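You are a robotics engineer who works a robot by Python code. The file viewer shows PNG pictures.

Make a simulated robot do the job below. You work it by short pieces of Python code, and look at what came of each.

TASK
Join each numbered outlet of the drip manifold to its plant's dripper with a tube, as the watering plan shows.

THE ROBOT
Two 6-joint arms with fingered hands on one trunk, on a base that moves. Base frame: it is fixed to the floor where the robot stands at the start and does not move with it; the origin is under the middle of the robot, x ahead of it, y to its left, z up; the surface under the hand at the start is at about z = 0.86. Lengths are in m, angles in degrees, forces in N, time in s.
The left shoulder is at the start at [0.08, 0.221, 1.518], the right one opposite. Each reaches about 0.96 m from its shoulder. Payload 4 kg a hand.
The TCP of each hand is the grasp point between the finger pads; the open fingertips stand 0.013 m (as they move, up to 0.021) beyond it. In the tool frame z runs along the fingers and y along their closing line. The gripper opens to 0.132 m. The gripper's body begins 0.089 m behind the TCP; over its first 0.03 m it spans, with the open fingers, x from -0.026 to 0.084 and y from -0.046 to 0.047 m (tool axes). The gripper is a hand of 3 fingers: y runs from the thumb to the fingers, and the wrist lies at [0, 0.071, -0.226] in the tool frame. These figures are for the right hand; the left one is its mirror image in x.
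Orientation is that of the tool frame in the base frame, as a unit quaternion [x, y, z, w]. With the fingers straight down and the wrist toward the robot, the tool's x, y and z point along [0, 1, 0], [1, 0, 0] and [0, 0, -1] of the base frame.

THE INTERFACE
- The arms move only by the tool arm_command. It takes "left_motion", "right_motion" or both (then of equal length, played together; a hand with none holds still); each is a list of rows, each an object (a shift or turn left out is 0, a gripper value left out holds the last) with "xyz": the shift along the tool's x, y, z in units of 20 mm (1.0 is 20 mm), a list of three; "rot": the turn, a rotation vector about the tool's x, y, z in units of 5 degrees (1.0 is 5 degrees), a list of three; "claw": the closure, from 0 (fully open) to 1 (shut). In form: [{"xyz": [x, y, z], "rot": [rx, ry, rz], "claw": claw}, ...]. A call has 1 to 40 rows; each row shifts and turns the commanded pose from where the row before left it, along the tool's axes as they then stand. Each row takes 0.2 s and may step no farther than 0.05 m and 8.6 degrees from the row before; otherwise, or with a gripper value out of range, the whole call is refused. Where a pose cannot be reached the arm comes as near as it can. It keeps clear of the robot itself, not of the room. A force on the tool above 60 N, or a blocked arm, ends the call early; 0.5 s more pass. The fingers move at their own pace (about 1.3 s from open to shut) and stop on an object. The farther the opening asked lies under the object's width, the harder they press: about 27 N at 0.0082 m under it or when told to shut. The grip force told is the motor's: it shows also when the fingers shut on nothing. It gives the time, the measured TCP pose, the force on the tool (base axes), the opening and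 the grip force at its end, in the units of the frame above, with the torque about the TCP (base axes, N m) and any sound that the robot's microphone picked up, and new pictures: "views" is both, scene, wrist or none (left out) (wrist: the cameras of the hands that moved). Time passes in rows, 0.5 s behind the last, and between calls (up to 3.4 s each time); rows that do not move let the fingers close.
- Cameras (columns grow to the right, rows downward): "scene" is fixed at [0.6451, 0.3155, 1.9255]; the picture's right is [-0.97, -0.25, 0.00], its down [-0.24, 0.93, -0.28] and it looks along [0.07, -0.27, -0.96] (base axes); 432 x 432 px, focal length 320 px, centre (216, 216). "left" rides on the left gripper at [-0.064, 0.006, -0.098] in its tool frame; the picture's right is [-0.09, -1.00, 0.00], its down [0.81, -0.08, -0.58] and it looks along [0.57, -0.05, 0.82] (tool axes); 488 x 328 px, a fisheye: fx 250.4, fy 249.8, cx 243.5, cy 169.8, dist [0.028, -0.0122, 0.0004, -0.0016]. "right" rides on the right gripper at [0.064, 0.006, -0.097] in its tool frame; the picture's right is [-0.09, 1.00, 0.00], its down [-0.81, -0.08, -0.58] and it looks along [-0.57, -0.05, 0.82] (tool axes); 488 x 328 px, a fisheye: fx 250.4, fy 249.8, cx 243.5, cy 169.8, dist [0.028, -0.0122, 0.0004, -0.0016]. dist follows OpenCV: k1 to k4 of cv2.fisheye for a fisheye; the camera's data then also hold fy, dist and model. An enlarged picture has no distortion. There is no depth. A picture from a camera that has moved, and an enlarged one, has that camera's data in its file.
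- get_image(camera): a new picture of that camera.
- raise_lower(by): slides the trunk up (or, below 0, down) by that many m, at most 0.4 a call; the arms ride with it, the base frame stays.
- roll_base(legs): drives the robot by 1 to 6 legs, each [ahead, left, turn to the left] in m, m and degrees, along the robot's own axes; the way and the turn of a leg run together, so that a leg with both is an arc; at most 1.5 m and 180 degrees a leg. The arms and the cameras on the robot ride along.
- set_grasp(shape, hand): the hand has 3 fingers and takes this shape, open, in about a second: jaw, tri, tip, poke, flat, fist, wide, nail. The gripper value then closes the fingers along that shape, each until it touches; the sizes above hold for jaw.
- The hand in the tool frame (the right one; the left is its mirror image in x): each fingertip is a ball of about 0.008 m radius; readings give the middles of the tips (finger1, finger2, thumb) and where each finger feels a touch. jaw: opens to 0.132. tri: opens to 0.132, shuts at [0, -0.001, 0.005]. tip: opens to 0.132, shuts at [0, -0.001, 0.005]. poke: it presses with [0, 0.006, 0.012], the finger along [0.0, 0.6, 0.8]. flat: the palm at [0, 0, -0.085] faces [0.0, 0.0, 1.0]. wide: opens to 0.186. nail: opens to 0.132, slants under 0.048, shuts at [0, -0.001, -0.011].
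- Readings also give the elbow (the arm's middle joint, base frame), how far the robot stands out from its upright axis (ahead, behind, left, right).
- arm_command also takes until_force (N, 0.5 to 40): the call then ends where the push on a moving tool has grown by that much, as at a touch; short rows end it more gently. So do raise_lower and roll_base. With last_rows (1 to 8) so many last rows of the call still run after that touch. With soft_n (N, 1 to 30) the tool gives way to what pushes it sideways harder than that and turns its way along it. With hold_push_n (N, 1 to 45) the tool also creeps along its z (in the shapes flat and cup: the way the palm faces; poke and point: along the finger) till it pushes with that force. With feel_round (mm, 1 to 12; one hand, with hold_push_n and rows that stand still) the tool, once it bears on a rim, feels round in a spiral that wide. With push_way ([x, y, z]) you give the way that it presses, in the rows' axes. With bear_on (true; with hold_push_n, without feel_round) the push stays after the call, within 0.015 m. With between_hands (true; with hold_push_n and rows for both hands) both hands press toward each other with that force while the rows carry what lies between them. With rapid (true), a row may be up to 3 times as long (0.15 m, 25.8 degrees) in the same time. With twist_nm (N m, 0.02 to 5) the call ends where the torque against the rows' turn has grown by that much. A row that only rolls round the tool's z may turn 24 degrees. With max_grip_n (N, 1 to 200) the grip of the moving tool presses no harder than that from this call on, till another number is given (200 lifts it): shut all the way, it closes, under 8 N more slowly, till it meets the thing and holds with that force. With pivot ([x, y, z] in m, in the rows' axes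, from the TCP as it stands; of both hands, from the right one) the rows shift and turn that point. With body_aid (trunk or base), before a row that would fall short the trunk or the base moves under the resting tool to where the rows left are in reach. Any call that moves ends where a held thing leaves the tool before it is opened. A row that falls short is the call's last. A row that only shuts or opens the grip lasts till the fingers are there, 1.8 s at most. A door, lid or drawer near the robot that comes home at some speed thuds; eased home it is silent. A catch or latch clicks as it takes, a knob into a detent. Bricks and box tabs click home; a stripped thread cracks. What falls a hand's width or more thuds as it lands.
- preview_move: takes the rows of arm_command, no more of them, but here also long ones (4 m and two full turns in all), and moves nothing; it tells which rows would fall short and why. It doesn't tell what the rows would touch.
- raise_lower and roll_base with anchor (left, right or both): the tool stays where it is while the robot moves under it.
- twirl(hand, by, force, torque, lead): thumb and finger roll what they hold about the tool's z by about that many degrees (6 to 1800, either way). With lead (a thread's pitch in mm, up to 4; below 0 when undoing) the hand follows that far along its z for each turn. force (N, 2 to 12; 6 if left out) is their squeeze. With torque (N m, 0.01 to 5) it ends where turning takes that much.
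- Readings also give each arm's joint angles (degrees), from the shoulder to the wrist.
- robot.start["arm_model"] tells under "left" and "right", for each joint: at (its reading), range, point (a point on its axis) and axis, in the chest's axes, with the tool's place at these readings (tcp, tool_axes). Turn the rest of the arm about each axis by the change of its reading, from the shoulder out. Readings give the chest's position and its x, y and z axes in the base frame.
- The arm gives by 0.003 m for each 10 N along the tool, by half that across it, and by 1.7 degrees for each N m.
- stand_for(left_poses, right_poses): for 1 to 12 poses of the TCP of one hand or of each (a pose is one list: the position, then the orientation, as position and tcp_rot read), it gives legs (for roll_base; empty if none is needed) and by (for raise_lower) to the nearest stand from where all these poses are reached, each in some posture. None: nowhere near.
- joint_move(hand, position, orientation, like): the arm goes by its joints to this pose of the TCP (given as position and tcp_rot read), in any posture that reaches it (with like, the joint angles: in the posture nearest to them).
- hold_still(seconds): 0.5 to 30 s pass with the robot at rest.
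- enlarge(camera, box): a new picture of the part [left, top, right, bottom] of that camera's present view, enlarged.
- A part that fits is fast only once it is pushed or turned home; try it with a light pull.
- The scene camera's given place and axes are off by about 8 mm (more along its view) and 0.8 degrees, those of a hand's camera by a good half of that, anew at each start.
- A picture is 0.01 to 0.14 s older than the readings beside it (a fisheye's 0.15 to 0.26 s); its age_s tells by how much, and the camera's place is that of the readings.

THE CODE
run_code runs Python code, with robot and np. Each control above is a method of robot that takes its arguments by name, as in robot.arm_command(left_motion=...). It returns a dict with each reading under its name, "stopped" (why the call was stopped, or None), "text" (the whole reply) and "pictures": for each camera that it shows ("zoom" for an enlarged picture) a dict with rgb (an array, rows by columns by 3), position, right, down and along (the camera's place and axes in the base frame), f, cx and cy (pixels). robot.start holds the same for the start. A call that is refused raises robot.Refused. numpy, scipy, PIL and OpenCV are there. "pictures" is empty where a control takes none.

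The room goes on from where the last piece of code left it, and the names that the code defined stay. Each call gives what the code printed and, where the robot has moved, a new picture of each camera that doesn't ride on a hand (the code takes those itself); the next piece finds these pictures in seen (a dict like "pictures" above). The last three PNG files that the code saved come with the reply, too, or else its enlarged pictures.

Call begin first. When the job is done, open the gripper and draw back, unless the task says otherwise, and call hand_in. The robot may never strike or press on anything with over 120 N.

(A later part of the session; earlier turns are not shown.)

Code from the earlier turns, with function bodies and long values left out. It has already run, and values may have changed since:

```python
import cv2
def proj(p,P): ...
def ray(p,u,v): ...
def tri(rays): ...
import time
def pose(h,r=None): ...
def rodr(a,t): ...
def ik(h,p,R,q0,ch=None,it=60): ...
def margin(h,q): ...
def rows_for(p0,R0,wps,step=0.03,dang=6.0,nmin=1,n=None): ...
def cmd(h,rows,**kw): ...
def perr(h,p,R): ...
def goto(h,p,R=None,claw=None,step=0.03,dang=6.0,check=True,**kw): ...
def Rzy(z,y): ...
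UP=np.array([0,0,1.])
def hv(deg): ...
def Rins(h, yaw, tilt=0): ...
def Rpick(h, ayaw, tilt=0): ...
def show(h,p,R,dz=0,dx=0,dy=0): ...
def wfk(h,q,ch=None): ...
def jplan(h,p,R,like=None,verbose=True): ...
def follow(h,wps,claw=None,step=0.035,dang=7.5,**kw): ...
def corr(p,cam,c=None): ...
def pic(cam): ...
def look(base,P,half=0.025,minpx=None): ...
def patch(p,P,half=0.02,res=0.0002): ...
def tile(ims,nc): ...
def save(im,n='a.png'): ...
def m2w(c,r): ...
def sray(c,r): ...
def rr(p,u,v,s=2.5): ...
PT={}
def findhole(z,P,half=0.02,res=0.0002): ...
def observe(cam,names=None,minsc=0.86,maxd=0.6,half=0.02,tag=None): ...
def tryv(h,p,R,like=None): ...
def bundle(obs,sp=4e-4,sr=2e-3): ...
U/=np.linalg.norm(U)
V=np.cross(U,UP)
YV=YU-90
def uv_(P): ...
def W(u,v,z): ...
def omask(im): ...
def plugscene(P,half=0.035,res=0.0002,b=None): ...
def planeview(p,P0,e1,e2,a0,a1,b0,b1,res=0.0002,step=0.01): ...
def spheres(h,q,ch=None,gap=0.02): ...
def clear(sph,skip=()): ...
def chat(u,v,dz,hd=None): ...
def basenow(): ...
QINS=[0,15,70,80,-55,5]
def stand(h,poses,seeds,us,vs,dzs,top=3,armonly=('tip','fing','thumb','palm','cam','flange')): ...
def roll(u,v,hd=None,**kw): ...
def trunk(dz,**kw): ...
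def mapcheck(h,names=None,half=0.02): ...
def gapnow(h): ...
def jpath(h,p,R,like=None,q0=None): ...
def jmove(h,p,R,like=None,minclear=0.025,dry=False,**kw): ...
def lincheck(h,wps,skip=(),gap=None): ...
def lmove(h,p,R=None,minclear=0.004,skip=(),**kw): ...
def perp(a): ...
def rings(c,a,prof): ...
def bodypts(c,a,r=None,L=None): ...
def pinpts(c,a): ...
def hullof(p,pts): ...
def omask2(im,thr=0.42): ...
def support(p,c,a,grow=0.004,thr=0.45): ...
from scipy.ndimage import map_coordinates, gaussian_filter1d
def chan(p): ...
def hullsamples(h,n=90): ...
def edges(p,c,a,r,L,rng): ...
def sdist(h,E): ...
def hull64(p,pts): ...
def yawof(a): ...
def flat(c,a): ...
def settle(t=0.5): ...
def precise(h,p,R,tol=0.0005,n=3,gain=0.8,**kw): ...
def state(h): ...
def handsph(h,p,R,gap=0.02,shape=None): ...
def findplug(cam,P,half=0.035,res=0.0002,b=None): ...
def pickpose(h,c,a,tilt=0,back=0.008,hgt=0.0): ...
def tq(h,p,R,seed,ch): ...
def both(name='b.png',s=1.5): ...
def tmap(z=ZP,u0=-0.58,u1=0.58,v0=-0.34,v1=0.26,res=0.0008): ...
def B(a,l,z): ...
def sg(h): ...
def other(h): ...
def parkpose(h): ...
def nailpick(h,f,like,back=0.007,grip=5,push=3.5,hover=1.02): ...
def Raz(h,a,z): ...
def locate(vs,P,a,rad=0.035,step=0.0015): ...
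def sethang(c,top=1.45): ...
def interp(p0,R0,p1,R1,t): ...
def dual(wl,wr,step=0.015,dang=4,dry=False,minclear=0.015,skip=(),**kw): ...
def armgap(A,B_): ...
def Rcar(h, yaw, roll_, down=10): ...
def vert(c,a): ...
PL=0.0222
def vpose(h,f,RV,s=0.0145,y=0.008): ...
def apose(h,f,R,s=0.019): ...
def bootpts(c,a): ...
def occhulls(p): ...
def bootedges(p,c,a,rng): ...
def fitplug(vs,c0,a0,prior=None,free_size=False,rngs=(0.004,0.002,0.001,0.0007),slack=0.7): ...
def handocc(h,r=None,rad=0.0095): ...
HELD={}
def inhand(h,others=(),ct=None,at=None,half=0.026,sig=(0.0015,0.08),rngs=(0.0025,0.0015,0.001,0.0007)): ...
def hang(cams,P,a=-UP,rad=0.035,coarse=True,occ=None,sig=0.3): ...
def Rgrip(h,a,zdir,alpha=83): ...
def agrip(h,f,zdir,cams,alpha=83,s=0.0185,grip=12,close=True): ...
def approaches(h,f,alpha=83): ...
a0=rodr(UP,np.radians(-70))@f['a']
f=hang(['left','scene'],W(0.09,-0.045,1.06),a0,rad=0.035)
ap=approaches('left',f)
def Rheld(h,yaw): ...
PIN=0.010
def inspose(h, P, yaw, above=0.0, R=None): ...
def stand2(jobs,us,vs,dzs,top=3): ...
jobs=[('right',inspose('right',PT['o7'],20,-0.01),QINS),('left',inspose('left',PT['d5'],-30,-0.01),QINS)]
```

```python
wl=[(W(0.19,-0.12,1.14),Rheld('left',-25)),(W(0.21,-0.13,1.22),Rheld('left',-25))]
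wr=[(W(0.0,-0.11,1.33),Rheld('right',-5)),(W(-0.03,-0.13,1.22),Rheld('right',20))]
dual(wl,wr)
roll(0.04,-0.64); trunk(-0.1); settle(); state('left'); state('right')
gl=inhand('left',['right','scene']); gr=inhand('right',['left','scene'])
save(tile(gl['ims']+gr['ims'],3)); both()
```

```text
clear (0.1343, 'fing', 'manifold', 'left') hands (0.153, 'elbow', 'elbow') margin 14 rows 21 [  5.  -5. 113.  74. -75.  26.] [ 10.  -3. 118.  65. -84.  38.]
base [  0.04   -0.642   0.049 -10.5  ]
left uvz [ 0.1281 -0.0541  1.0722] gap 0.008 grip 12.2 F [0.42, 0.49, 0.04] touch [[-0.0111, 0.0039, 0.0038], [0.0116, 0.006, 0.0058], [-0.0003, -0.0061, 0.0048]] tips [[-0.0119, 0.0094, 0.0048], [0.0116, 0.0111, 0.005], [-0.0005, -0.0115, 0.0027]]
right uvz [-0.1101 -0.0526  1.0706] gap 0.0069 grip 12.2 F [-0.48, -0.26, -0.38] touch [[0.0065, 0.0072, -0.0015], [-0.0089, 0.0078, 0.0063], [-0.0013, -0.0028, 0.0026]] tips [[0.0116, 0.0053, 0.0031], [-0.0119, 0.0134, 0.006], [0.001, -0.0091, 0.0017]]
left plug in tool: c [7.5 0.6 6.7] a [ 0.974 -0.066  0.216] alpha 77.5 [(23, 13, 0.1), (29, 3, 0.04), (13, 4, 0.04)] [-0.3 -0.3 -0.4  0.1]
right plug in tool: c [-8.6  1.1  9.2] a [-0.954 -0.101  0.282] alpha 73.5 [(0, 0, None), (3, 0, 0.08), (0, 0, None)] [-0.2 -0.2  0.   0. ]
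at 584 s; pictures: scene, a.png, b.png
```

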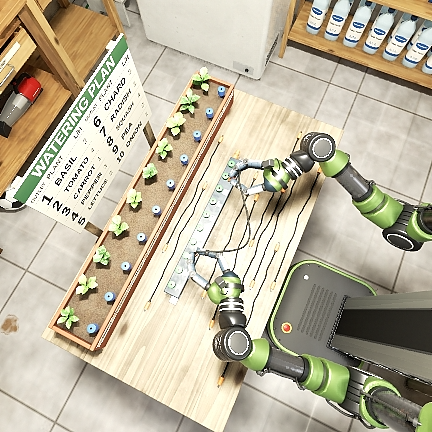

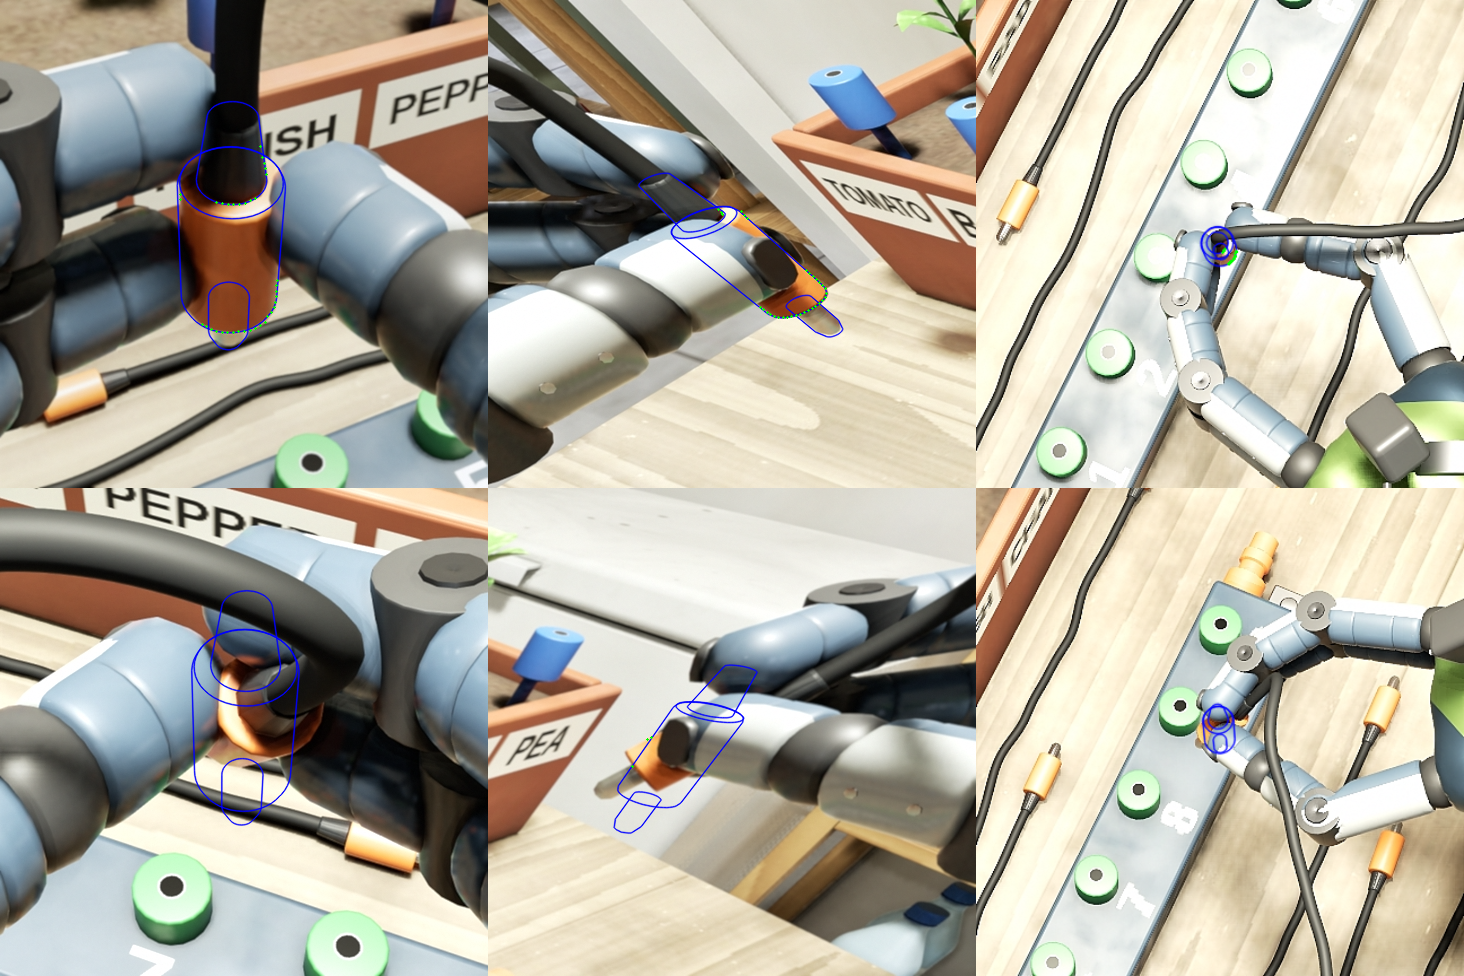

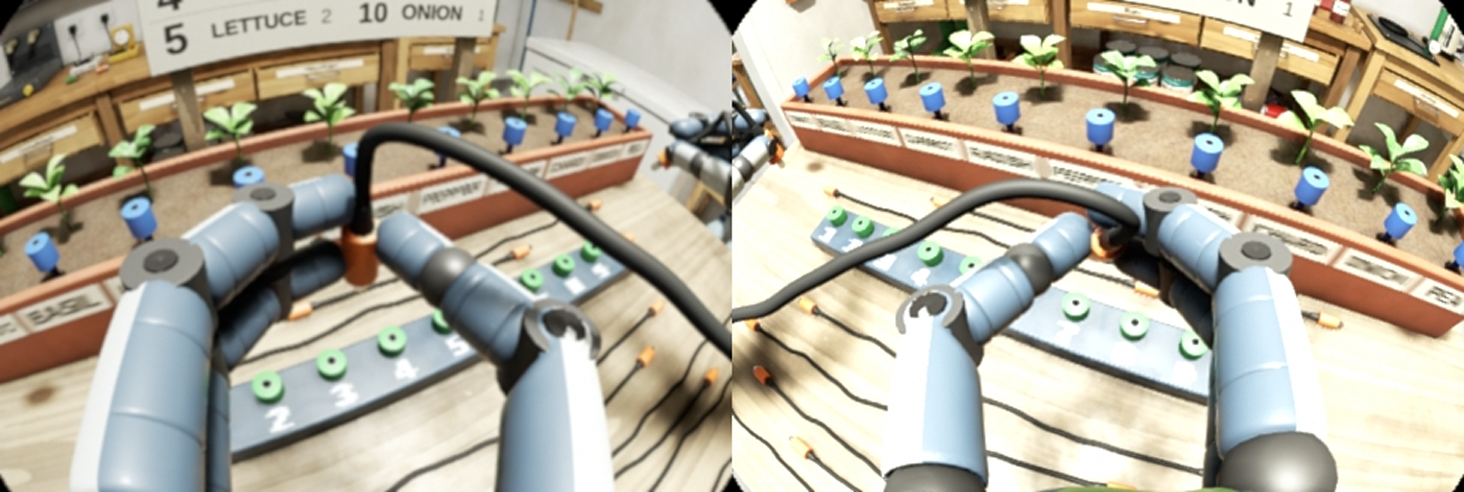

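```python
trunk(0.02); roll(0.04,-0.69)
cmd('left',[{'claw':1.0},{}],max_grip_n=18); 
wl=[(W(0.15,-0.08,1.27),Rins('left',YV-35,22)),(W(0.12,-0.09,1.38),Rins('left',YV-35,22))]
wr=[(W(-0.08,-0.08,1.12),Rins('right',YV+25,20)),(W(0.03,-0.06,1.07),Rins('right',YV+25,20))]
dual(wl,wr); settle(); state('left'); state('right'); i0=np.hstack([pic('left')['rgb'],pic('right')['rgb']])
cmd('right',[{'claw':0.6},{},{}],max_grip_n=200); settle(1.5); state('right')
save(np.vstack([i0,np.hstack([pic('left')['rgb'],pic('right')['rgb']])]))
```

```text
base [  0.038  -0.689   0.021 -10.1  ]
clear (0.1408, 'tip', 'manifold', 'right') hands (0.171, 'thumb', 'thumb') margin 15 rows 15 [   5.   21.  124.   75. -100.   70.] [ -8.   2.  91.  71. -60.  26.]
left uvz [ 0.1205 -0.0892  1.3789] gap 0.0078 grip 17.5 F [0.22, -0.05, -0.39] touch [[-0.0113, 0.0038, 0.0035], [0.011, 0.0062, 0.0055], [0.0, -0.0058, 0.0036]] tips [[-0.0119, 0.0094, 0.0048], [0.0116, 0.0111, 0.005], [-0.0005, -0.0115, 0.0027]]
right uvz [ 0.0281 -0.0607  1.0683] gap 0.0066 grip 12.1 F [-0.11, -0.39, -0.04] touch [[0.0059, 0.0069, -0.0009], [-0.0088, 0.0083, 0.0064], [-0.0015, -0.0024, 0.0035]] tips [[0.0116, 0.0053, 0.0031], [-0.0119, 0.0134, 0.006], [0.0, -0.0071, 0.0021]]
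right uvz [ 0.0281 -0.0608  1.0683] gap 0.0531 grip 0.1 F [-0.06, 0.17, 0.02] touch None tips [[0.0121, 0.0342, 0.0046], [-0.0114, 0.0337, 0.0055], [0.0003, -0.0345, 0.0042]]
at 601 s; pictures: scene, a.png
```

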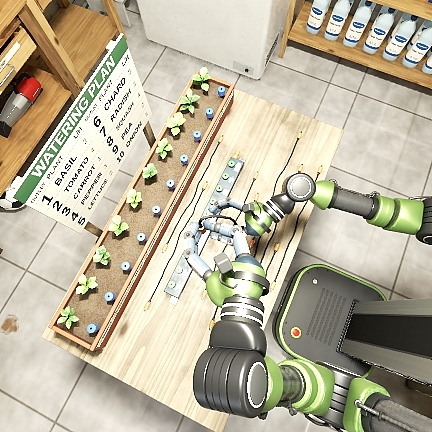

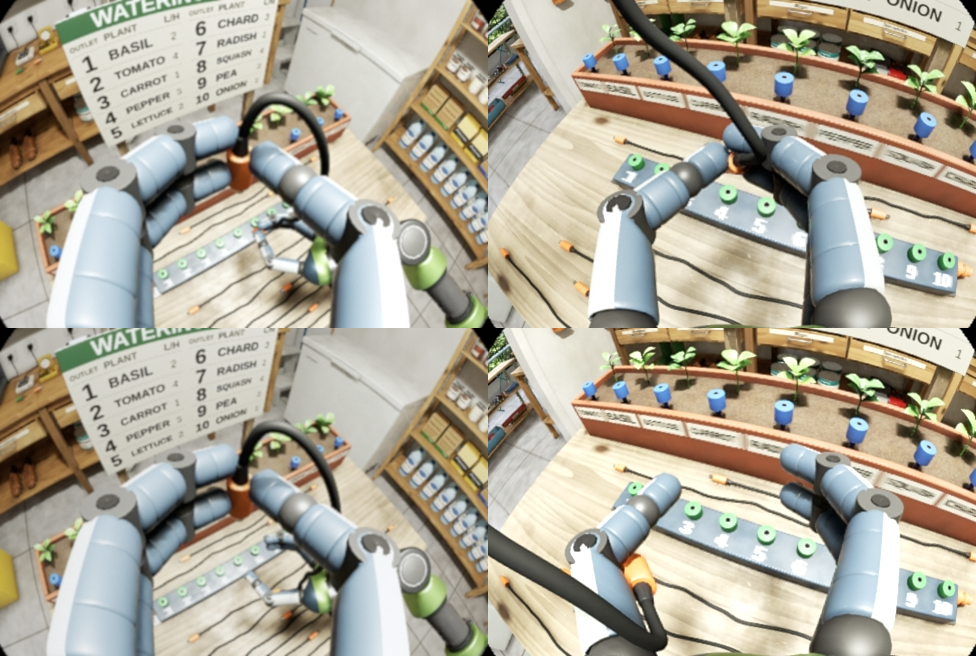

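```python
dual([(W(0.12,-0.07,1.41),Rins('left',YV-35,20))],[(pose('right')[0]-UP*0.06,pose('right')[1])]); settle(); state('right')
lmove('right',W(-0.10,-0.15,1.03),Rins('right',YV+30,5)); lmove('left',W(0.11,-0.04,1.38),step=0.01); lmove('right',W(-0.07,-0.15,1.08)); settle(2.0); both()
```

```text
clear (0.0786, 'tip', 'manifold', 'right') hands (0.227, 'tip', 'cam') margin 16 rows 5 [  6.  26. 122.  75. -99.  71.] [ -8.   3.  80.  76. -58.  15.]
right uvz [ 0.0297 -0.0599  1.0089] gap 0.0532 grip 0.1 F [-0.08, 0.21, -0.51] touch None tips [[0.0121, 0.0342, 0.0046], [-0.0114, 0.0337, 0.0055], [0.0003, -0.0345, 0.0042]]
at 612 s; pictures: scene, b.png
```

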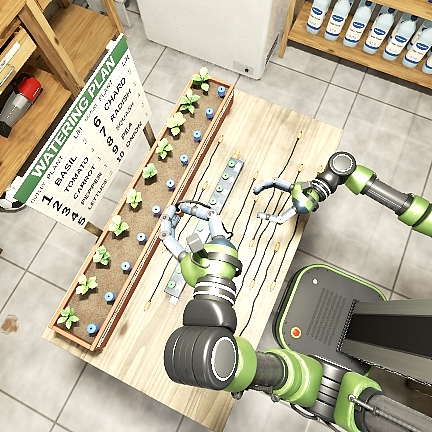

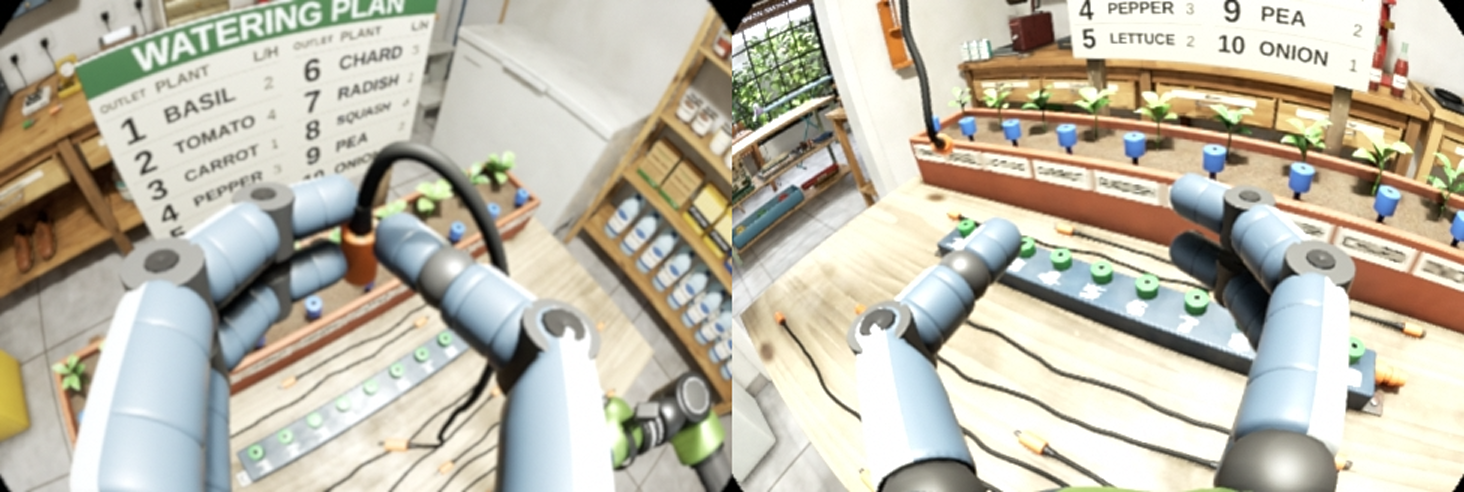

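```python
pl=pic('left'); pr=pic('right')
X,e_=tri([ray(pl,397/1.5,445/1.5),ray(pr,(946-732)/1.5,146/1.5)]); print(uv_(X),e_)
Xb,e_=tri([ray(pl,420/1.5,445/1.5),ray(pr,(936-732)/1.5,142/1.5)]); a0=(X-Xb)/np.linalg.norm(X-Xb); print(a0@U,a0@V,a0[2])
f=hang(['right','left'],X,a0,rad=0.012); save(tile(f['ims'],2))
for o in approaches('right',f,86)[:6]: print(round(o[0]),o[1],np.round([o[2]@U,o[2]@V,o[2][2]],2),o[3])
```

```text
[ 0.0768 -0.0922  1.0721] [0.000282610622254043, 0.00028261062225432633]
0.639849330524011 0.5977578086520382 -0.4829890644967938
hang [ 0.0787 -0.093   1.0727] axis [ 0.694  0.599 -0.399] [(74, 10, 0.13), (76, 15, 0.14)] [ 0.4 -1.7] 41
at 612 s; pictures: a.png
```

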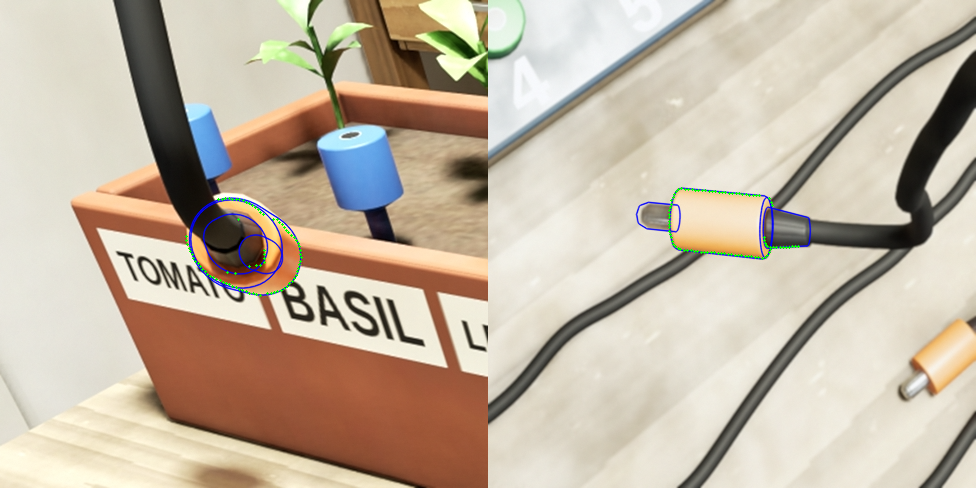

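```python
p,R=pose('left'); th=105; Rz=rodr(UP,np.radians(th)); off=Rz@(f['c']-p)
tgt=W(0.06,-0.06,1.07); pn=tgt-off; print(uv_(pn))
ws=[(p+(pn-p)*t,rodr(UP,np.radians(th*t))@R) for t in (0.33,0.66,1.0)]
dual(ws,[None]*3,dry=True)
```

```text
[ 0.1022 -0.1049  1.3777]
clear (0.1522, 'wrist', 'table', 'right') hands (0.157, 'elbow', 'elbow') margin 14 rows 27 [-42.  32. 103. -65. -88. 145.] [ 12. -10.  95.  87. -82.  -2.]
at 612 s; pictures: none, as the robot has not moved
```

```python
dual(ws,[None]*3,step=0.01,dang=3); settle(2.0); state('left')
f=hang(['right','scene','left'],tgt,Rz@f['a'],rad=0.035); save(tile(f['ims'],3)); both()
for o in approaches('right',f,86)[:6]: print(round(o[0]),o[1],np.round([o[2]@U,o[2]@V,o[2][2]],2),o[3])
```

```text
clear (0.1522, 'wrist', 'table', 'right') hands (0.157, 'elbow', 'elbow') margin 14 rows 36 [-42.  32. 103. -65. -88. 145.] [ 12. -10.  95.  87. -82.  -2.]
left uvz [ 0.1029 -0.1026  1.3779] gap 0.0078 grip 18.1 F [-0.09, -0.12, -0.3] touch [[-0.0099, 0.0038, 0.0037], [0.0112, 0.0063, 0.0068], [-0.0005, -0.0048, 0.0029]] tips [[-0.0119, 0.0094, 0.0048], [0.0116, 0.0111, 0.005], [0.0001, -0.0115, 0.0034]]
hang [ 0.0552 -0.0559  1.0657] axis [ 0.454 -0.747 -0.486] [(37, 9, 0.35), (53, 8, 0.08), (77, 17, 0.1)] [ 0.4  1.3 -2.2 -0.4] 49
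30 0 [ 0.73  0.62 -0.27] ((0.1109, 'fing', 'manifold'), 33, array([ -3.,  13.,  66., 112., -74.,  43.]))
29 10 [ 0.64  0.65 -0.41] ((0.1164, 'fing', 'manifold'), 35, array([ -5.,   9.,  77., 102., -63.,  54.]))
28 20 [ 0.52  0.67 -0.54] ((0.1232, 'fing', 'manifold'), 36, array([ -8.,   7.,  86.,  88., -54.,  67.]))
27 30 [ 0.38  0.66 -0.65] ((0.131, 'fing', 'manifold'), 37, array([-11.,   7.,  92.,  71., -49.,  83.]))
26 40 [ 0.24  0.63 -0.74] ((0.138, 'tip', 'manifold'), 37, array([-15.,   8.,  95.,  51., -48., 100.]))
25 50 [ 0.09  0.58 -0.81] ((0.1434, 'tip', 'manifold'), 35, array([-19.,  10.,  96.,  33., -50., 116.]))
at 622 s; pictures: scene, a.png, b.png
```

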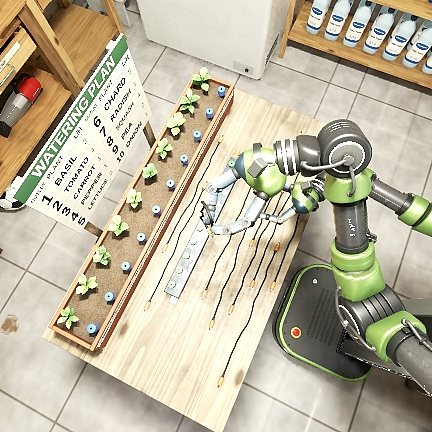

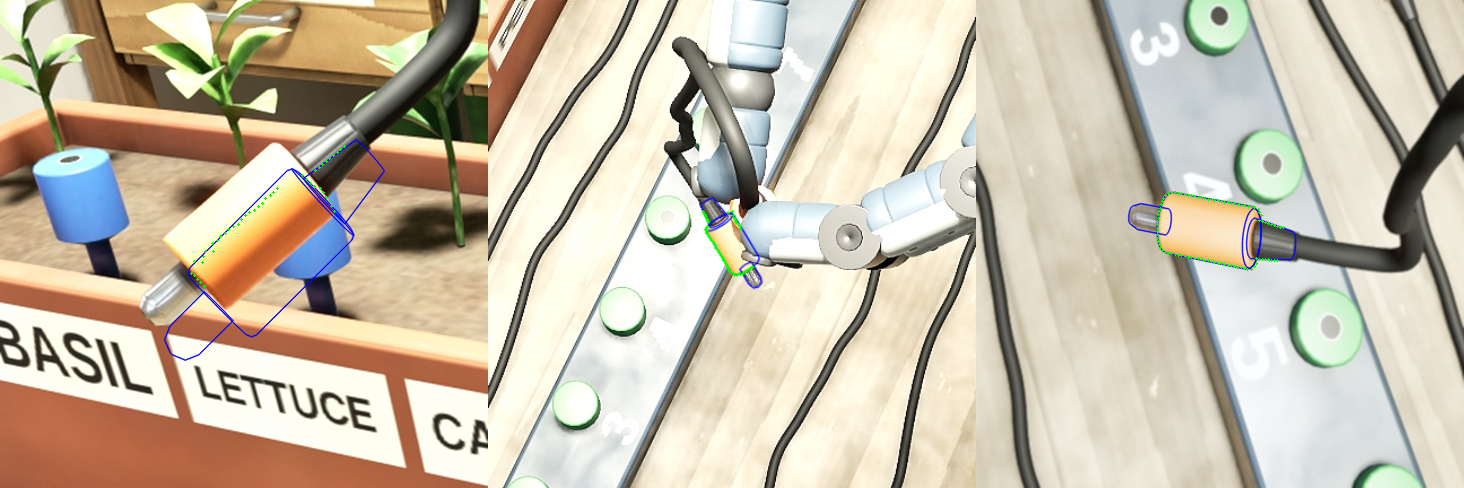

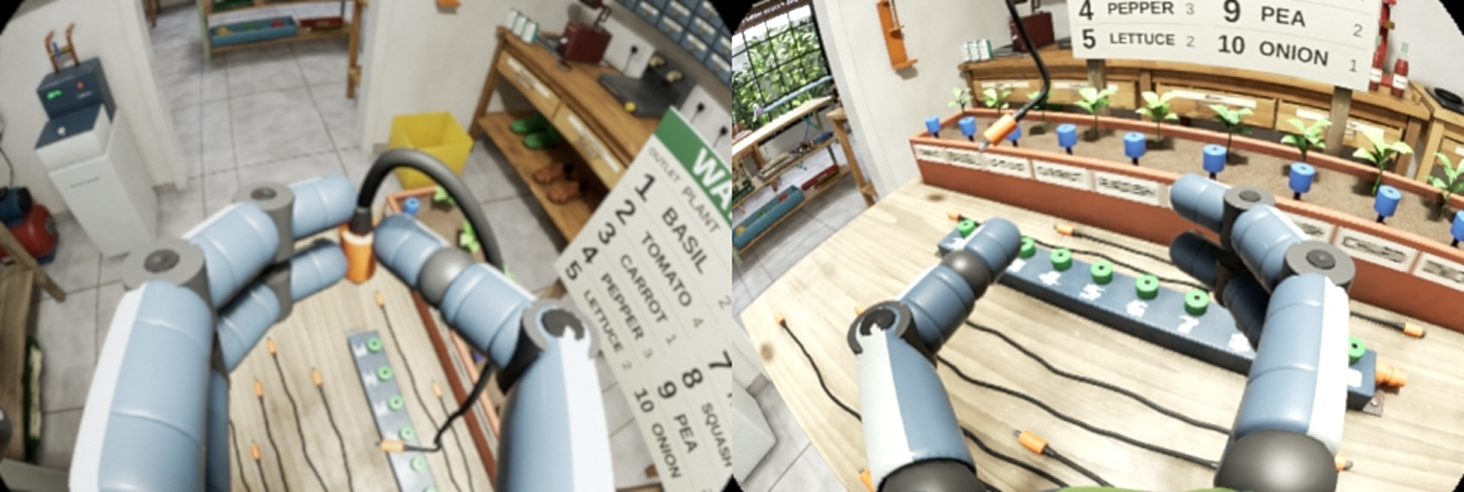

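```python
def edges(p,c,a,r,L,rng):
    if 'ch' not in p or 'lum' not in p:
        im=cv2.GaussianBlur(p['rgb'].astype(np.float32),(0,0),1.0); p['ch']=im[...,0]-im[...,2]; p['lum']=im[...,0]
    k=((c-p['position'])@p['along'])/p['f']; P,N=hullsamples(hullof(p,bodypts(c,a,r,L)))
    st=0.5; w1,w2=6,18; n=int(rng/k/st)+2; t=np.arange(-n-w2,n+w2+1)*st; Q=P[:,None]+N[:,None]*t[None,:,None]
    v=map_coordinates(p['ch'],[Q[...,1],Q[...,0]],order=1,mode='nearest'); l=map_coordinates(p['lum'],[Q[...,1],Q[...,0]],order=1,mode='nearest')
    def at(x,o): return x[:,w2+o:x.shape[1]-w2+o]
    def score(x,ok,thr):
        d1=at(x,-w1)-at(x,w1); d2=np.abs(at(x,-w2)-at(x,w2)); g=-gaussian_filter1d(x,2,axis=1,order=1)[:,w2:-w2]
        return np.where(ok&(d1>thr)&(d1>0.55*d2),g,0)
    s1=score(v,at(v,-w1-2)>70,22); s2=score(l,(at(l,-w1-2)>238)&(at(v,-w1-2)>25)&(at(l,w1+2)<205),40)*0.7
    sc_=np.maximum(s1,s2); j=sc_.argmax(1); good=(sc_.max(1)>0)&(j>0)&(j<sc_.shape[1]-1)
    E=Q[np.arange(len(P)),j+w2]
    occ=([hullof(p,bootpts(c,a))] if (p['position']-c)@a<0 else [hullof(p,pinpts(c,a))])+occhulls(p)
    for o in occ: good&=np.array([cv2.pointPolygonTest(o,(float(e[0]),float(e[1])),True)<-0.0004/k for e in E])
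    return E[good],k
f=hang(['right','scene','left'],f['c']+UP*0.003,f['a'],rad=0.008); save(tile(f['ims'],3))
ap=approaches('right',f,86)
```

```text
hang [ 0.0557 -0.0564  1.0674] axis [ 0.471 -0.79  -0.391] [(20, 9, 0.09), (54, 9, 0.22), (77, 23, 0.12)] [ 0.2  1.1 -1.7  0. ] 55
at 622 s; pictures: a.png
```

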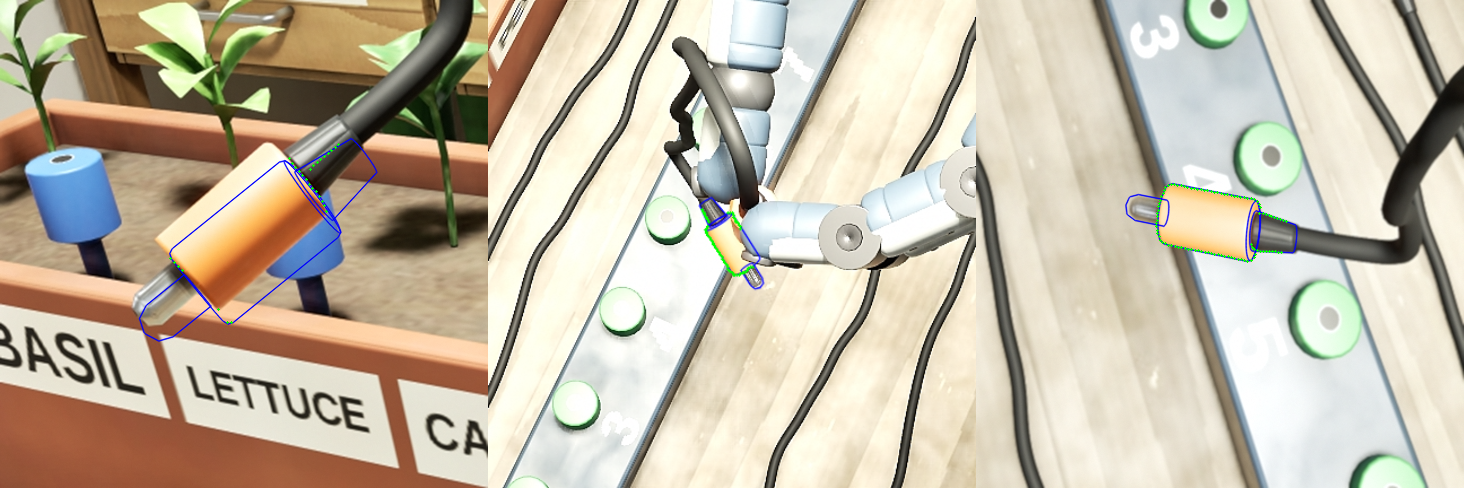

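```python
from scipy.ndimage import maximum_filter
def outline(vs,P,a,rad=0.006,dang=7,nang=1):
    g=np.arange(-rad,rad+1e-6,0.0005); G=np.stack(np.meshgrid(g,g,g,indexing='ij'),-1).reshape(-1,3)+P; e1,e2=perp(a); best=(-1e9,None,None); pre=[]
    for p in vs:
        k=((P-p['position'])@p['along'])/p['f']; sc_=k/0.00025
        im=cv2.resize(p['rgb'].astype(np.float32),None,fx=sc_,fy=sc_,interpolation=cv2.INTER_AREA if sc_<1 else cv2.INTER_CUBIC); im=cv2.GaussianBlur(im,(0,0),1.2)
        chs=np.stack([im[...,0]-im[...,2],im[...,0]*0.6],-1); gx=cv2.Sobel(chs,-1,1,0)/8; gy=cv2.Sobel(chs,-1,0,1)/8
        m=int(rad*1.8/0.00025)+6; pad=m+130
        pre.append((sc_,np.pad(gx,((pad,pad),(pad,pad),(0,0))),np.pad(gy,((pad,pad),(pad,pad),(0,0))),m,pad,(proj(p,G)-proj(p,P))*sc_))
    for i in range(-nang,nang+1):
      for j in range(-nang,nang+1):
        aa=a+np.radians(dang)*(i*e1+j*e2); aa/=np.linalg.norm(aa); tot=np.zeros(len(G))
        for vi,(p,(sc_,gx,gy,m,pad,duv)) in enumerate(zip(vs,pre)):
            M=np.zeros((2*m+1,2*m+1),np.float32)
            Ps,Ns=hullsamples(hullof(p,bodypts(P,aa)),60)
            for (u,v),n in zip((Ps+0.5)*sc_-0.5+pad,Ns):
                u,v=int(round(u)),int(round(v)); sl=(slice(v-m,v+m+1),slice(u-m,u+m+1))
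                d=-(gx[sl]*n[0]+gy[sl]*n[1])
                if d.shape[:2]==M.shape: M+=np.clip(d.max(-1),0,8)
            if vi: M=maximum_filter(M,7)*0.7
            tot+=map_coordinates(M,[duv[:,1]+m,duv[:,0]+m],order=1)
        tot-=np.linalg.norm(G-P,axis=1)*3000+4*(abs(i)+abs(j))
        k=tot.argmax()
        if tot[k]>best[0]: best=(tot[k],G[k],aa)
    return best[1],best[2],best[0]/len(vs)
def hang(cams,P,a=-UP,rad=0.035,coarse=True,occ=None,sig=0.3,orad=0.005):
    bs=[pic(c) for c in cams]; s=0; a=np.array(a,float); a/=np.linalg.norm(a)
    if coarse:
        vs=[look(b,P,rad+0.025) for b in bs]; vs=[v for v in vs if v is not None]; P,s=locate(vs,P,a,rad)
    vs=[look(b,P,0.028) for b in bs]; vs=[v for v in vs if v is not None]
    for v in vs: v['occ']=occ or []
    P,a1,s2=outline(vs,P,a,0.007 if coarse else orad,8 if coarse else 4,2 if coarse else 1)
    f=fitplug(vs,P,a1,prior=lambda c,aa:(aa-a)/sig,rngs=(0.0015,0.001,0.0007)); print('hang',uv_(f['c']),'axis',np.round([f['a']@U,f['a']@V,f['a'][2]],3),f['rms'],np.round(f['shift'],1),round(s),round(s2))
    return f
t=time.time(); f=hang(['right','scene','left'],f['c'],f['a'],rad=0.008); save(tile(f['ims'],3)); print(time.time()-t)
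ap=approaches('right',f,86)
```

```text
hang [ 0.0565 -0.0575  1.0703] axis [ 0.465 -0.769 -0.438] [(70, 10, 0.07), (54, 8, 0.03), (77, 24, 0.11)] [-0.3  0.6 -0.8  0.8] 56 333
12.947736263275146
at 622 s; pictures: a.png
```

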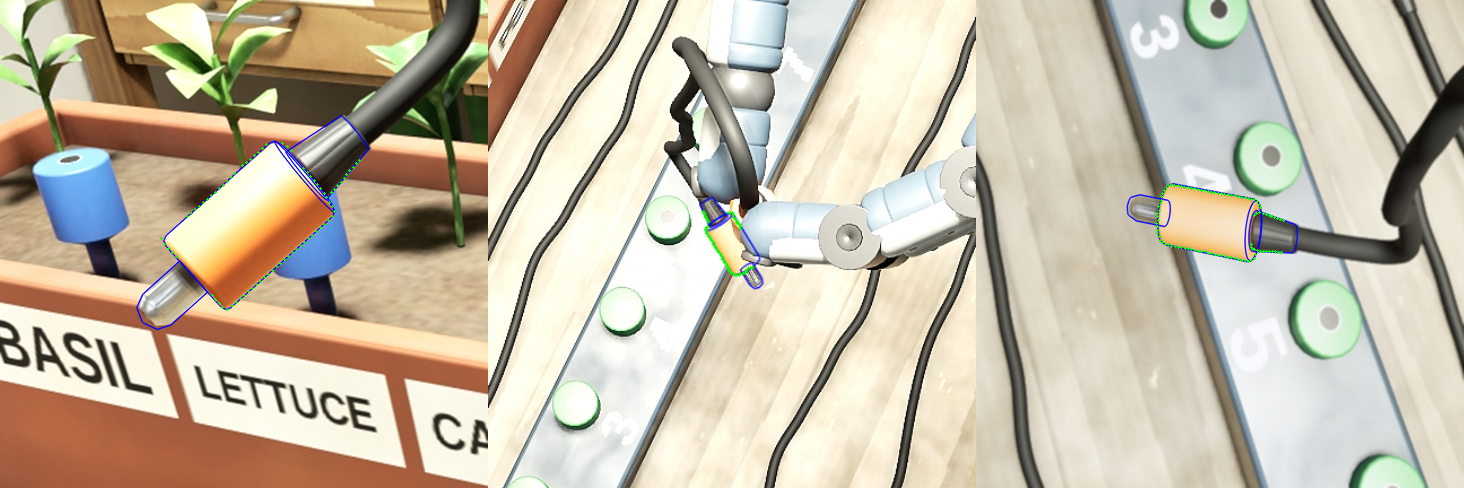

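```python
zd=[o for o in ap if o[1]==20][0][2]
g=agrip('right',f,zd,['right','left'],alpha=86,grip=20)
```

```text
hang [ 0.0576 -0.0578  1.0702] axis [ 0.465 -0.771 -0.435] [(63, 19, 0.07), (21, 22, 0.12)] [-0.1  0.9] 0 260
hang [ 0.0578 -0.0573  1.0714] axis [ 0.473 -0.763 -0.44 ] [(56, 17, 0.06), (29, 26, 0.09)] [-0.8  1.3] 0 235
left to go (tool mm) [ 0.3 -1.7 -1.9]
hang [ 0.0581 -0.0563  1.0715] axis [ 0.466 -0.77  -0.436] [(57, 18, 0.06), (20, 23, 0.12)] [-1.6  1.9] 0 241
left to go (tool mm) [-0.7  2.  -1. ]
right uvz [ 0.0536 -0.0521  1.0784] gap 0.0021 grip 5.1 F [-0.18, -0.23, 0.02] touch [[0.0119, 0.0047, 0.0069], [-0.0098, 0.0055, 0.0095], [0.0001, -0.0048, 0.0065]] tips [[0.0117, 0.0107, 0.0065], [-0.0118, 0.011, 0.0049], [-0.0001, -0.0112, 0.0038]]
right plug in tool: c [-6.7  0.4  5.3] a [-1.     0.007  0.026] alpha 88.5 [(9, 11, 0.05)] []
at 646 s; pictures: scene, a.png
```

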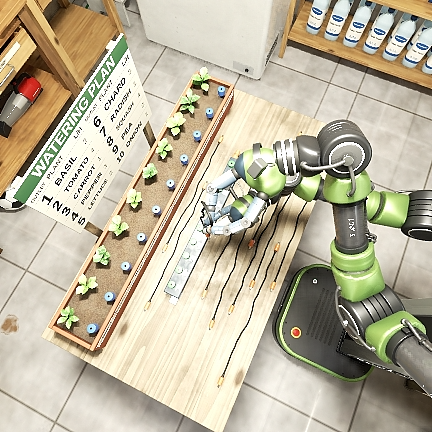

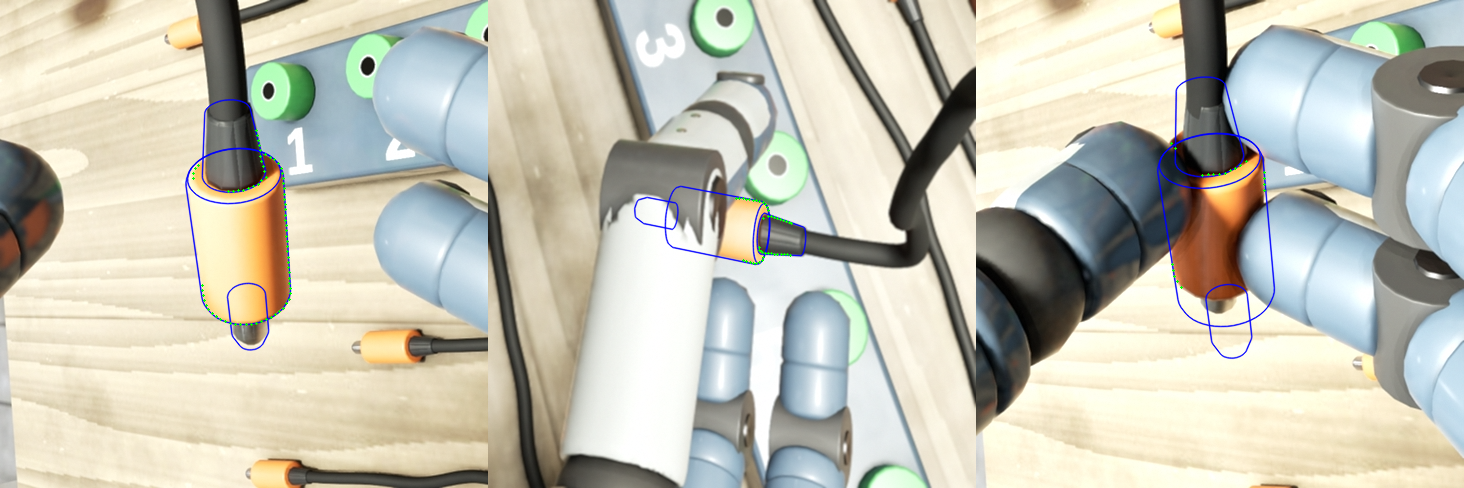

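```python
def touchoff(h,n=3):
    T=[];F=[]
    for i in range(n):
        r=settle(0.5); t=r.get(h+'_touch')
        if not t or any(x is None for x in t): return None
        T.append(t); F.append(r[h+'_fingertips'])
    return np.mean(T,0),np.mean(F,0)
def multifit(h,f,old,cams,sig=0.08):
    vs=[look(pic(c),f['c'],0.028) for c in cams]; vs=[v for v in vs if v is not None]
    for v in vs: v['occ']=handocc(h)
    P,a1,s2=outline(vs[:1]+old[:2],f['c'],f['a'],0.003,3,0); a=f['a']
    g=fitplug(vs+old,P,a1,prior=lambda c,aa:(aa-a)/sig,rngs=(0.0015,0.001,0.0007),slack=0.6); g['vs']=vs
    print('  fit',uv_(g['c']),np.round([g['a']@U,g['a']@V,g['a'][2]],3),[r[0] for r in g['rms']],np.round(g['shift'],1)); return g
def agrip(h,f,zdir,cams,alpha=85,s=0.0185,grip=18,zoff=0.0038):
    R=Rgrip(h,f['a'],zdir,alpha); side=R[:,0]*sg(h)
    def ap_(f,R): return f['c']+f['a']*(PL/2-s)-R@np.array([0,0,zoff])
    pa=ap_(f,R)
    lmove(h,pa-R[:,2]*0.06,R,claw=0.68,max_grip_n=200)
    lmove(h,pa-R[:,2]*0.06-side*0.035,R); settle(0.7); f=multifit(h,f,[],cams); old=f['vs']
    R=Rgrip(h,f['a'],zdir,alpha); pa=ap_(f,R)
    lmove(h,pa-R[:,2]*0.05,R); precise(h,pa,R,step=0.012,tol=0.0008,n=3)
    for k in range(3):
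        f=multifit(h,f,old,[h]); p,Rm=pose(h); pa=ap_(f,Rm); e=Rm.T@(pa-p); print('  left to go (tool mm)',np.round(e*1000,1))
        if np.abs(e[[0,2]]).max()<0.0009 and abs(e[1])<0.002: break
        if k<2: precise(h,pa,R,tol=0.0006,n=4)
    ims=f['ims'][:2]
    if f['rms'][0][0]<30 or np.abs(e[[0,2]]).max()>0.0018: save(tile(f['ims'],3)); raise Exception('not centred')
    ct=Rm.T@(f['c']-p); at=Rm.T@f['a']; ct[1]=0.0005; at[1]=-0.08
    for k in range(3):
        cmd(h,[{'claw':c} for c in (0.74,0.78,0.82,0.85,0.88)],max_grip_n=4); cmd(h,[{'claw':1.0},{}],max_grip_n=4)
        t=touchoff(h)
        if t is None: state(h); raise Exception('not all fingers touch')
        d=(t[0]-t[1])[:,2]*1000; off=(d[0]+d[1])/4+d[2]/2; print('  touch z-offsets',np.round(d,1),'mean',round(off,1),'x',np.round(t[0][:,0]*1000,1))
        if -1.5<off<1.1: break
        cmd(h,[{'claw':0.72},{}],max_grip_n=200); settle(1.0); p,Rm=pose(h); precise(h,p+Rm[:,2]*np.clip(off*1.2e-3,-0.003,0.003),R,tol=0.0006,n=4)
    else: raise Exception('off the equator')
    cmd(h,[{'claw':1.0},{}],max_grip_n=10); cmd(h,[{'claw':1.0},{}],max_grip_n=grip); settle(1.0); state(h)
    g=inhand(h,[],ct,at); HELD[h]=(g['ct'],g['at']); save(tile(ims+g['ims'],3)); return g
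cmd('right',[{'claw':0.68},{},{}],max_grip_n=200); settle(1.0)
p,R=pose('right'); lmove('right',p-R[:,2]*0.06); settle(1.0)
f=hang(['right','left','scene'],f['c'],f['a'],coarse=False)
g=agrip('right',f,zd,['right','left'])
```

```text
hang [ 0.0581 -0.0571  1.0717] axis [ 0.479 -0.764 -0.433] [(48, 18, 0.01), (77, 25, 0.14), (56, 8, 0.03)] [-1.4  1.7 -0.3  0.7] 0 272
  fit [ 0.057  -0.0577  1.0713] [ 0.474 -0.769 -0.429] [52, 77] [-0.9  0.3]
  fit [ 0.0579 -0.0567  1.071 ] [ 0.476 -0.766 -0.433] [59, 52, 77] [ 0.4  0.6 -1.5  1.5]
  left to go (tool mm) [ 0.4  0.6 -0.1]
STOP right stopped in row 1 (right hand): the held thing left the tool; the commanded pose is now the measured one
  touch z-offsets [-1.   2.8  2.2] mean 1.6 x [ 11.1 -11.    0. ]
  touch z-offsets [-4.2 -1.  -1.1] mean -1.8 x [  9.9 -11.8   0.2]
  touch z-offsets [-1.5 -0.1  0.1] mean -0.4 x [ 11.2 -11.   -1.2]
right uvz [ 0.0514 -0.0541  1.077 ] gap 0.0048 grip 17.8 F [0.13, -0.36, 0.21] touch [[0.0107, 0.0046, 0.002], [-0.0116, 0.0057, 0.0057], [-0.0009, -0.0063, 0.004]] tips [[0.0117, 0.0084, 0.0044], [-0.0122, 0.0118, 0.0058], [-0.0001, -0.0122, 0.0044]]
right plug in tool: c [-6.9 -1.5  5.1] a [-0.969 -0.084  0.233] alpha 76.5 [(27, 8, 0.06)] []
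at 695 s; pictures: scene, a.png
```

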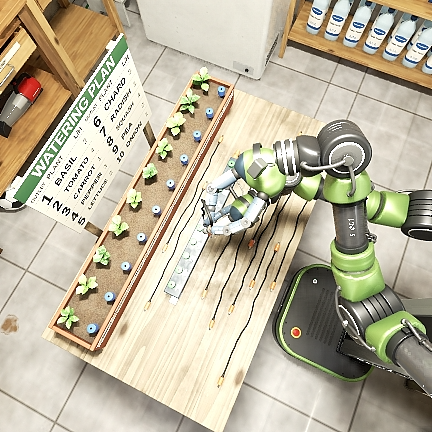

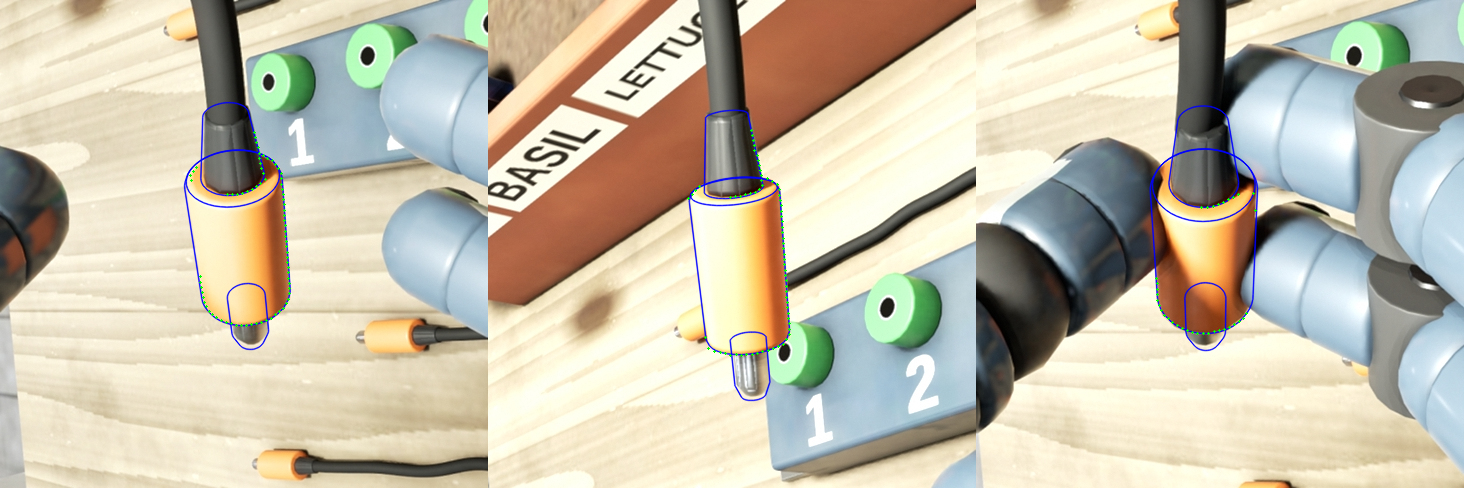

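```python
wl=[(W(0.14,-0.09,1.36),Rins('left',YV+20,28)),(W(0.18,-0.09,1.28),Rins('left',YV-20,38)),(W(0.19,-0.10,1.18),Rins('left',YV-25,42))]
wr=[(W(0.0,-0.08,1.09),Rins('right',YV+25,45)),(W(-0.06,-0.09,1.14),Rins('right',YV+20,45)),(W(-0.08,-0.10,1.17),Rins('right',YV+20,45))]
dual(wl,wr); settle(); state('left'); state('right'); both()
```

```text
clear (0.1404, 'fing', 'manifold', 'right') hands (0.109, 'elbow', 'elbow') margin 11 rows 32 [  10.    8.  115.   60. -101.   62.] [  3.   7. 117.  54. -95.  70.]
left uvz [ 0.1881 -0.1007  1.1785] gap 0.0059 grip 12.5 F [0.18, 0.27, -0.14] touch [[-0.0115, 0.0041, 0.0052], [0.0072, 0.0059, 0.013], [-0.0015, -0.0054, 0.0052]] tips [[-0.0119, 0.0094, 0.0048], [0.012, 0.0087, 0.0059], [0.0002, -0.0097, 0.0035]]
right uvz [-0.0812 -0.0996  1.1698] gap 0.0048 grip 18.0 F [-0.03, 0.12, -0.34] touch [[0.01, 0.0041, 0.0021], [-0.011, 0.006, 0.0061], [-0.0008, -0.0056, 0.0048]] tips [[0.0117, 0.0084, 0.0044], [-0.0122, 0.0118, 0.0058], [-0.0001, -0.0122, 0.0044]]
at 703 s; pictures: scene, b.png
```

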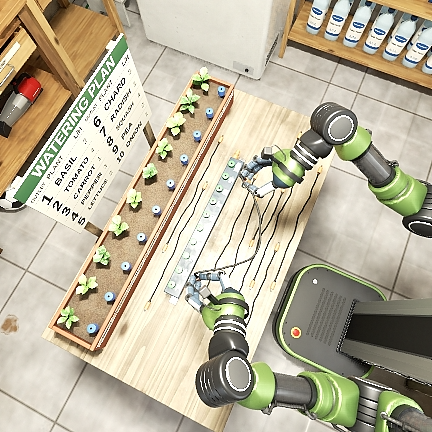

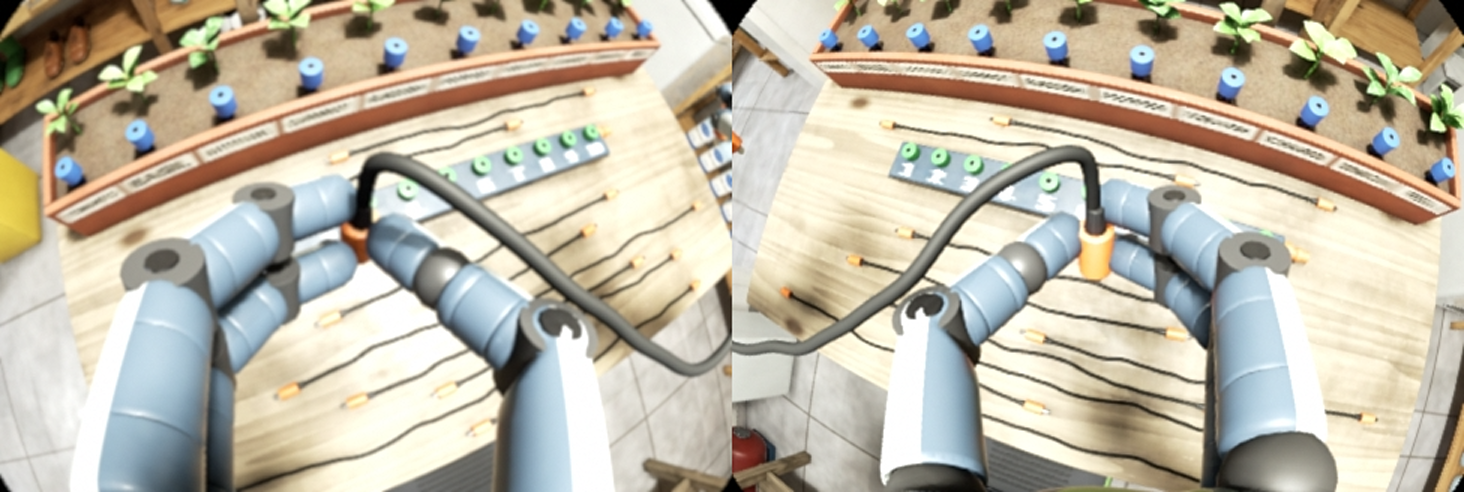

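```python
def inhand(h,others=(),ct=None,at=None,half=0.026,sig=(0.002,0.1),search=0,store=True):
    p,R=pose(h); ct=HELD[h][0] if ct is None else np.array(ct); at=HELD[h][1] if at is None else np.array(at); at=at/np.linalg.norm(at)
    c=p+R@ct; a=R@at; vs=[look(pic(k),c,half) for k in (h,)+tuple(others)]; vs=[v for v in vs if v is not None]
    for v in vs: v['occ']=handocc(h,rad=0.009)
    if search: c,a,s=outline(vs,c,a,0.004,8,search)
    f=fitplug(vs,c,a,prior=lambda cc,aa: np.r_[(cc-c)/sig[0],(aa-a)/sig[1]],rngs=(0.0015,0.001,0.0007)); f['ct']=R.T@(f['c']-p); f['at']=R.T@f['a']
    tip=(f['ct']+f['at']*(PL/2+PIN))*1000
    print(h,'c',np.round(f['ct']*1000,1),'a',np.round(f['at'],3),'alpha %.1f'%np.degrees(np.arctan2(-sg(h)*f['at'][0],f['at'][2])),'tip',np.round(tip,1),f['rms'],np.round(f['shift'],1))
    if store: HELD[h]=(f['ct'],f['at'])
    return f
dual([(W(0.17,-0.07,1.12),Rins('left',YV-40,30))],[(W(-0.07,-0.05,1.10),Rins('right',YV+35,20))]); settle(); state('left'); state('right')
gr=inhand('right',['left','scene']); gl=inhand('left',['right','scene'],[0.006,0.0,0.011],[0.87,-0.1,0.48],search=2)
save(tile(gl['ims']+gr['ims'],3)); both()
```

```text
clear (0.1701, 'tip', 'manifold', 'right') hands (0.193, 'thumb', 'thumb') margin 14 rows 8 [  12.   11.   94.   69. -101.   33.] [  9.   8.  89.  74. -88.  21.]
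left uvz [ 0.1714 -0.0697  1.1218] gap 0.0059 grip 12.5 F [0.17, 0.18, -0.19] touch [[-0.011, 0.0038, 0.0047], [0.0067, 0.0072, 0.0134], [-0.0023, -0.0052, 0.006]] tips [[-0.0119, 0.0094, 0.0048], [0.012, 0.0087, 0.0059], [0.0002, -0.0097, 0.0035]]
right uvz [-0.0689 -0.0503  1.099 ] gap 0.0048 grip 18.2 F [0.5, -0.01, 0.02] touch [[0.0102, 0.0042, 0.0021], [-0.0108, 0.0066, 0.0061], [-0.001, -0.0058, 0.0042]] tips [[0.0117, 0.0084, 0.0044], [-0.0122, 0.0118, 0.0058], [-0.0001, -0.0122, 0.0044]]
right c [-5.5  0.4  6.2] a [-0.958 -0.098  0.269] alpha 74.3 tip [-25.7  -1.7  11.9] [(28, 21, 0.06), (18, 0, 0.06), (10, 0, 0.21)] [ 0.3  0.4  0.5 -0.1]
left c [ 5.2  1.2 15.2] a [ 0.849 -0.048  0.526] alpha 58.2 tip [23.1  0.2 26.3] [(7, 16, 0.27), (52, 3, 0.01), (0, 10, None)] [ 0.4 -0.7 -0.1  0.1]
at 705 s; pictures: scene, a.png, b.png
```

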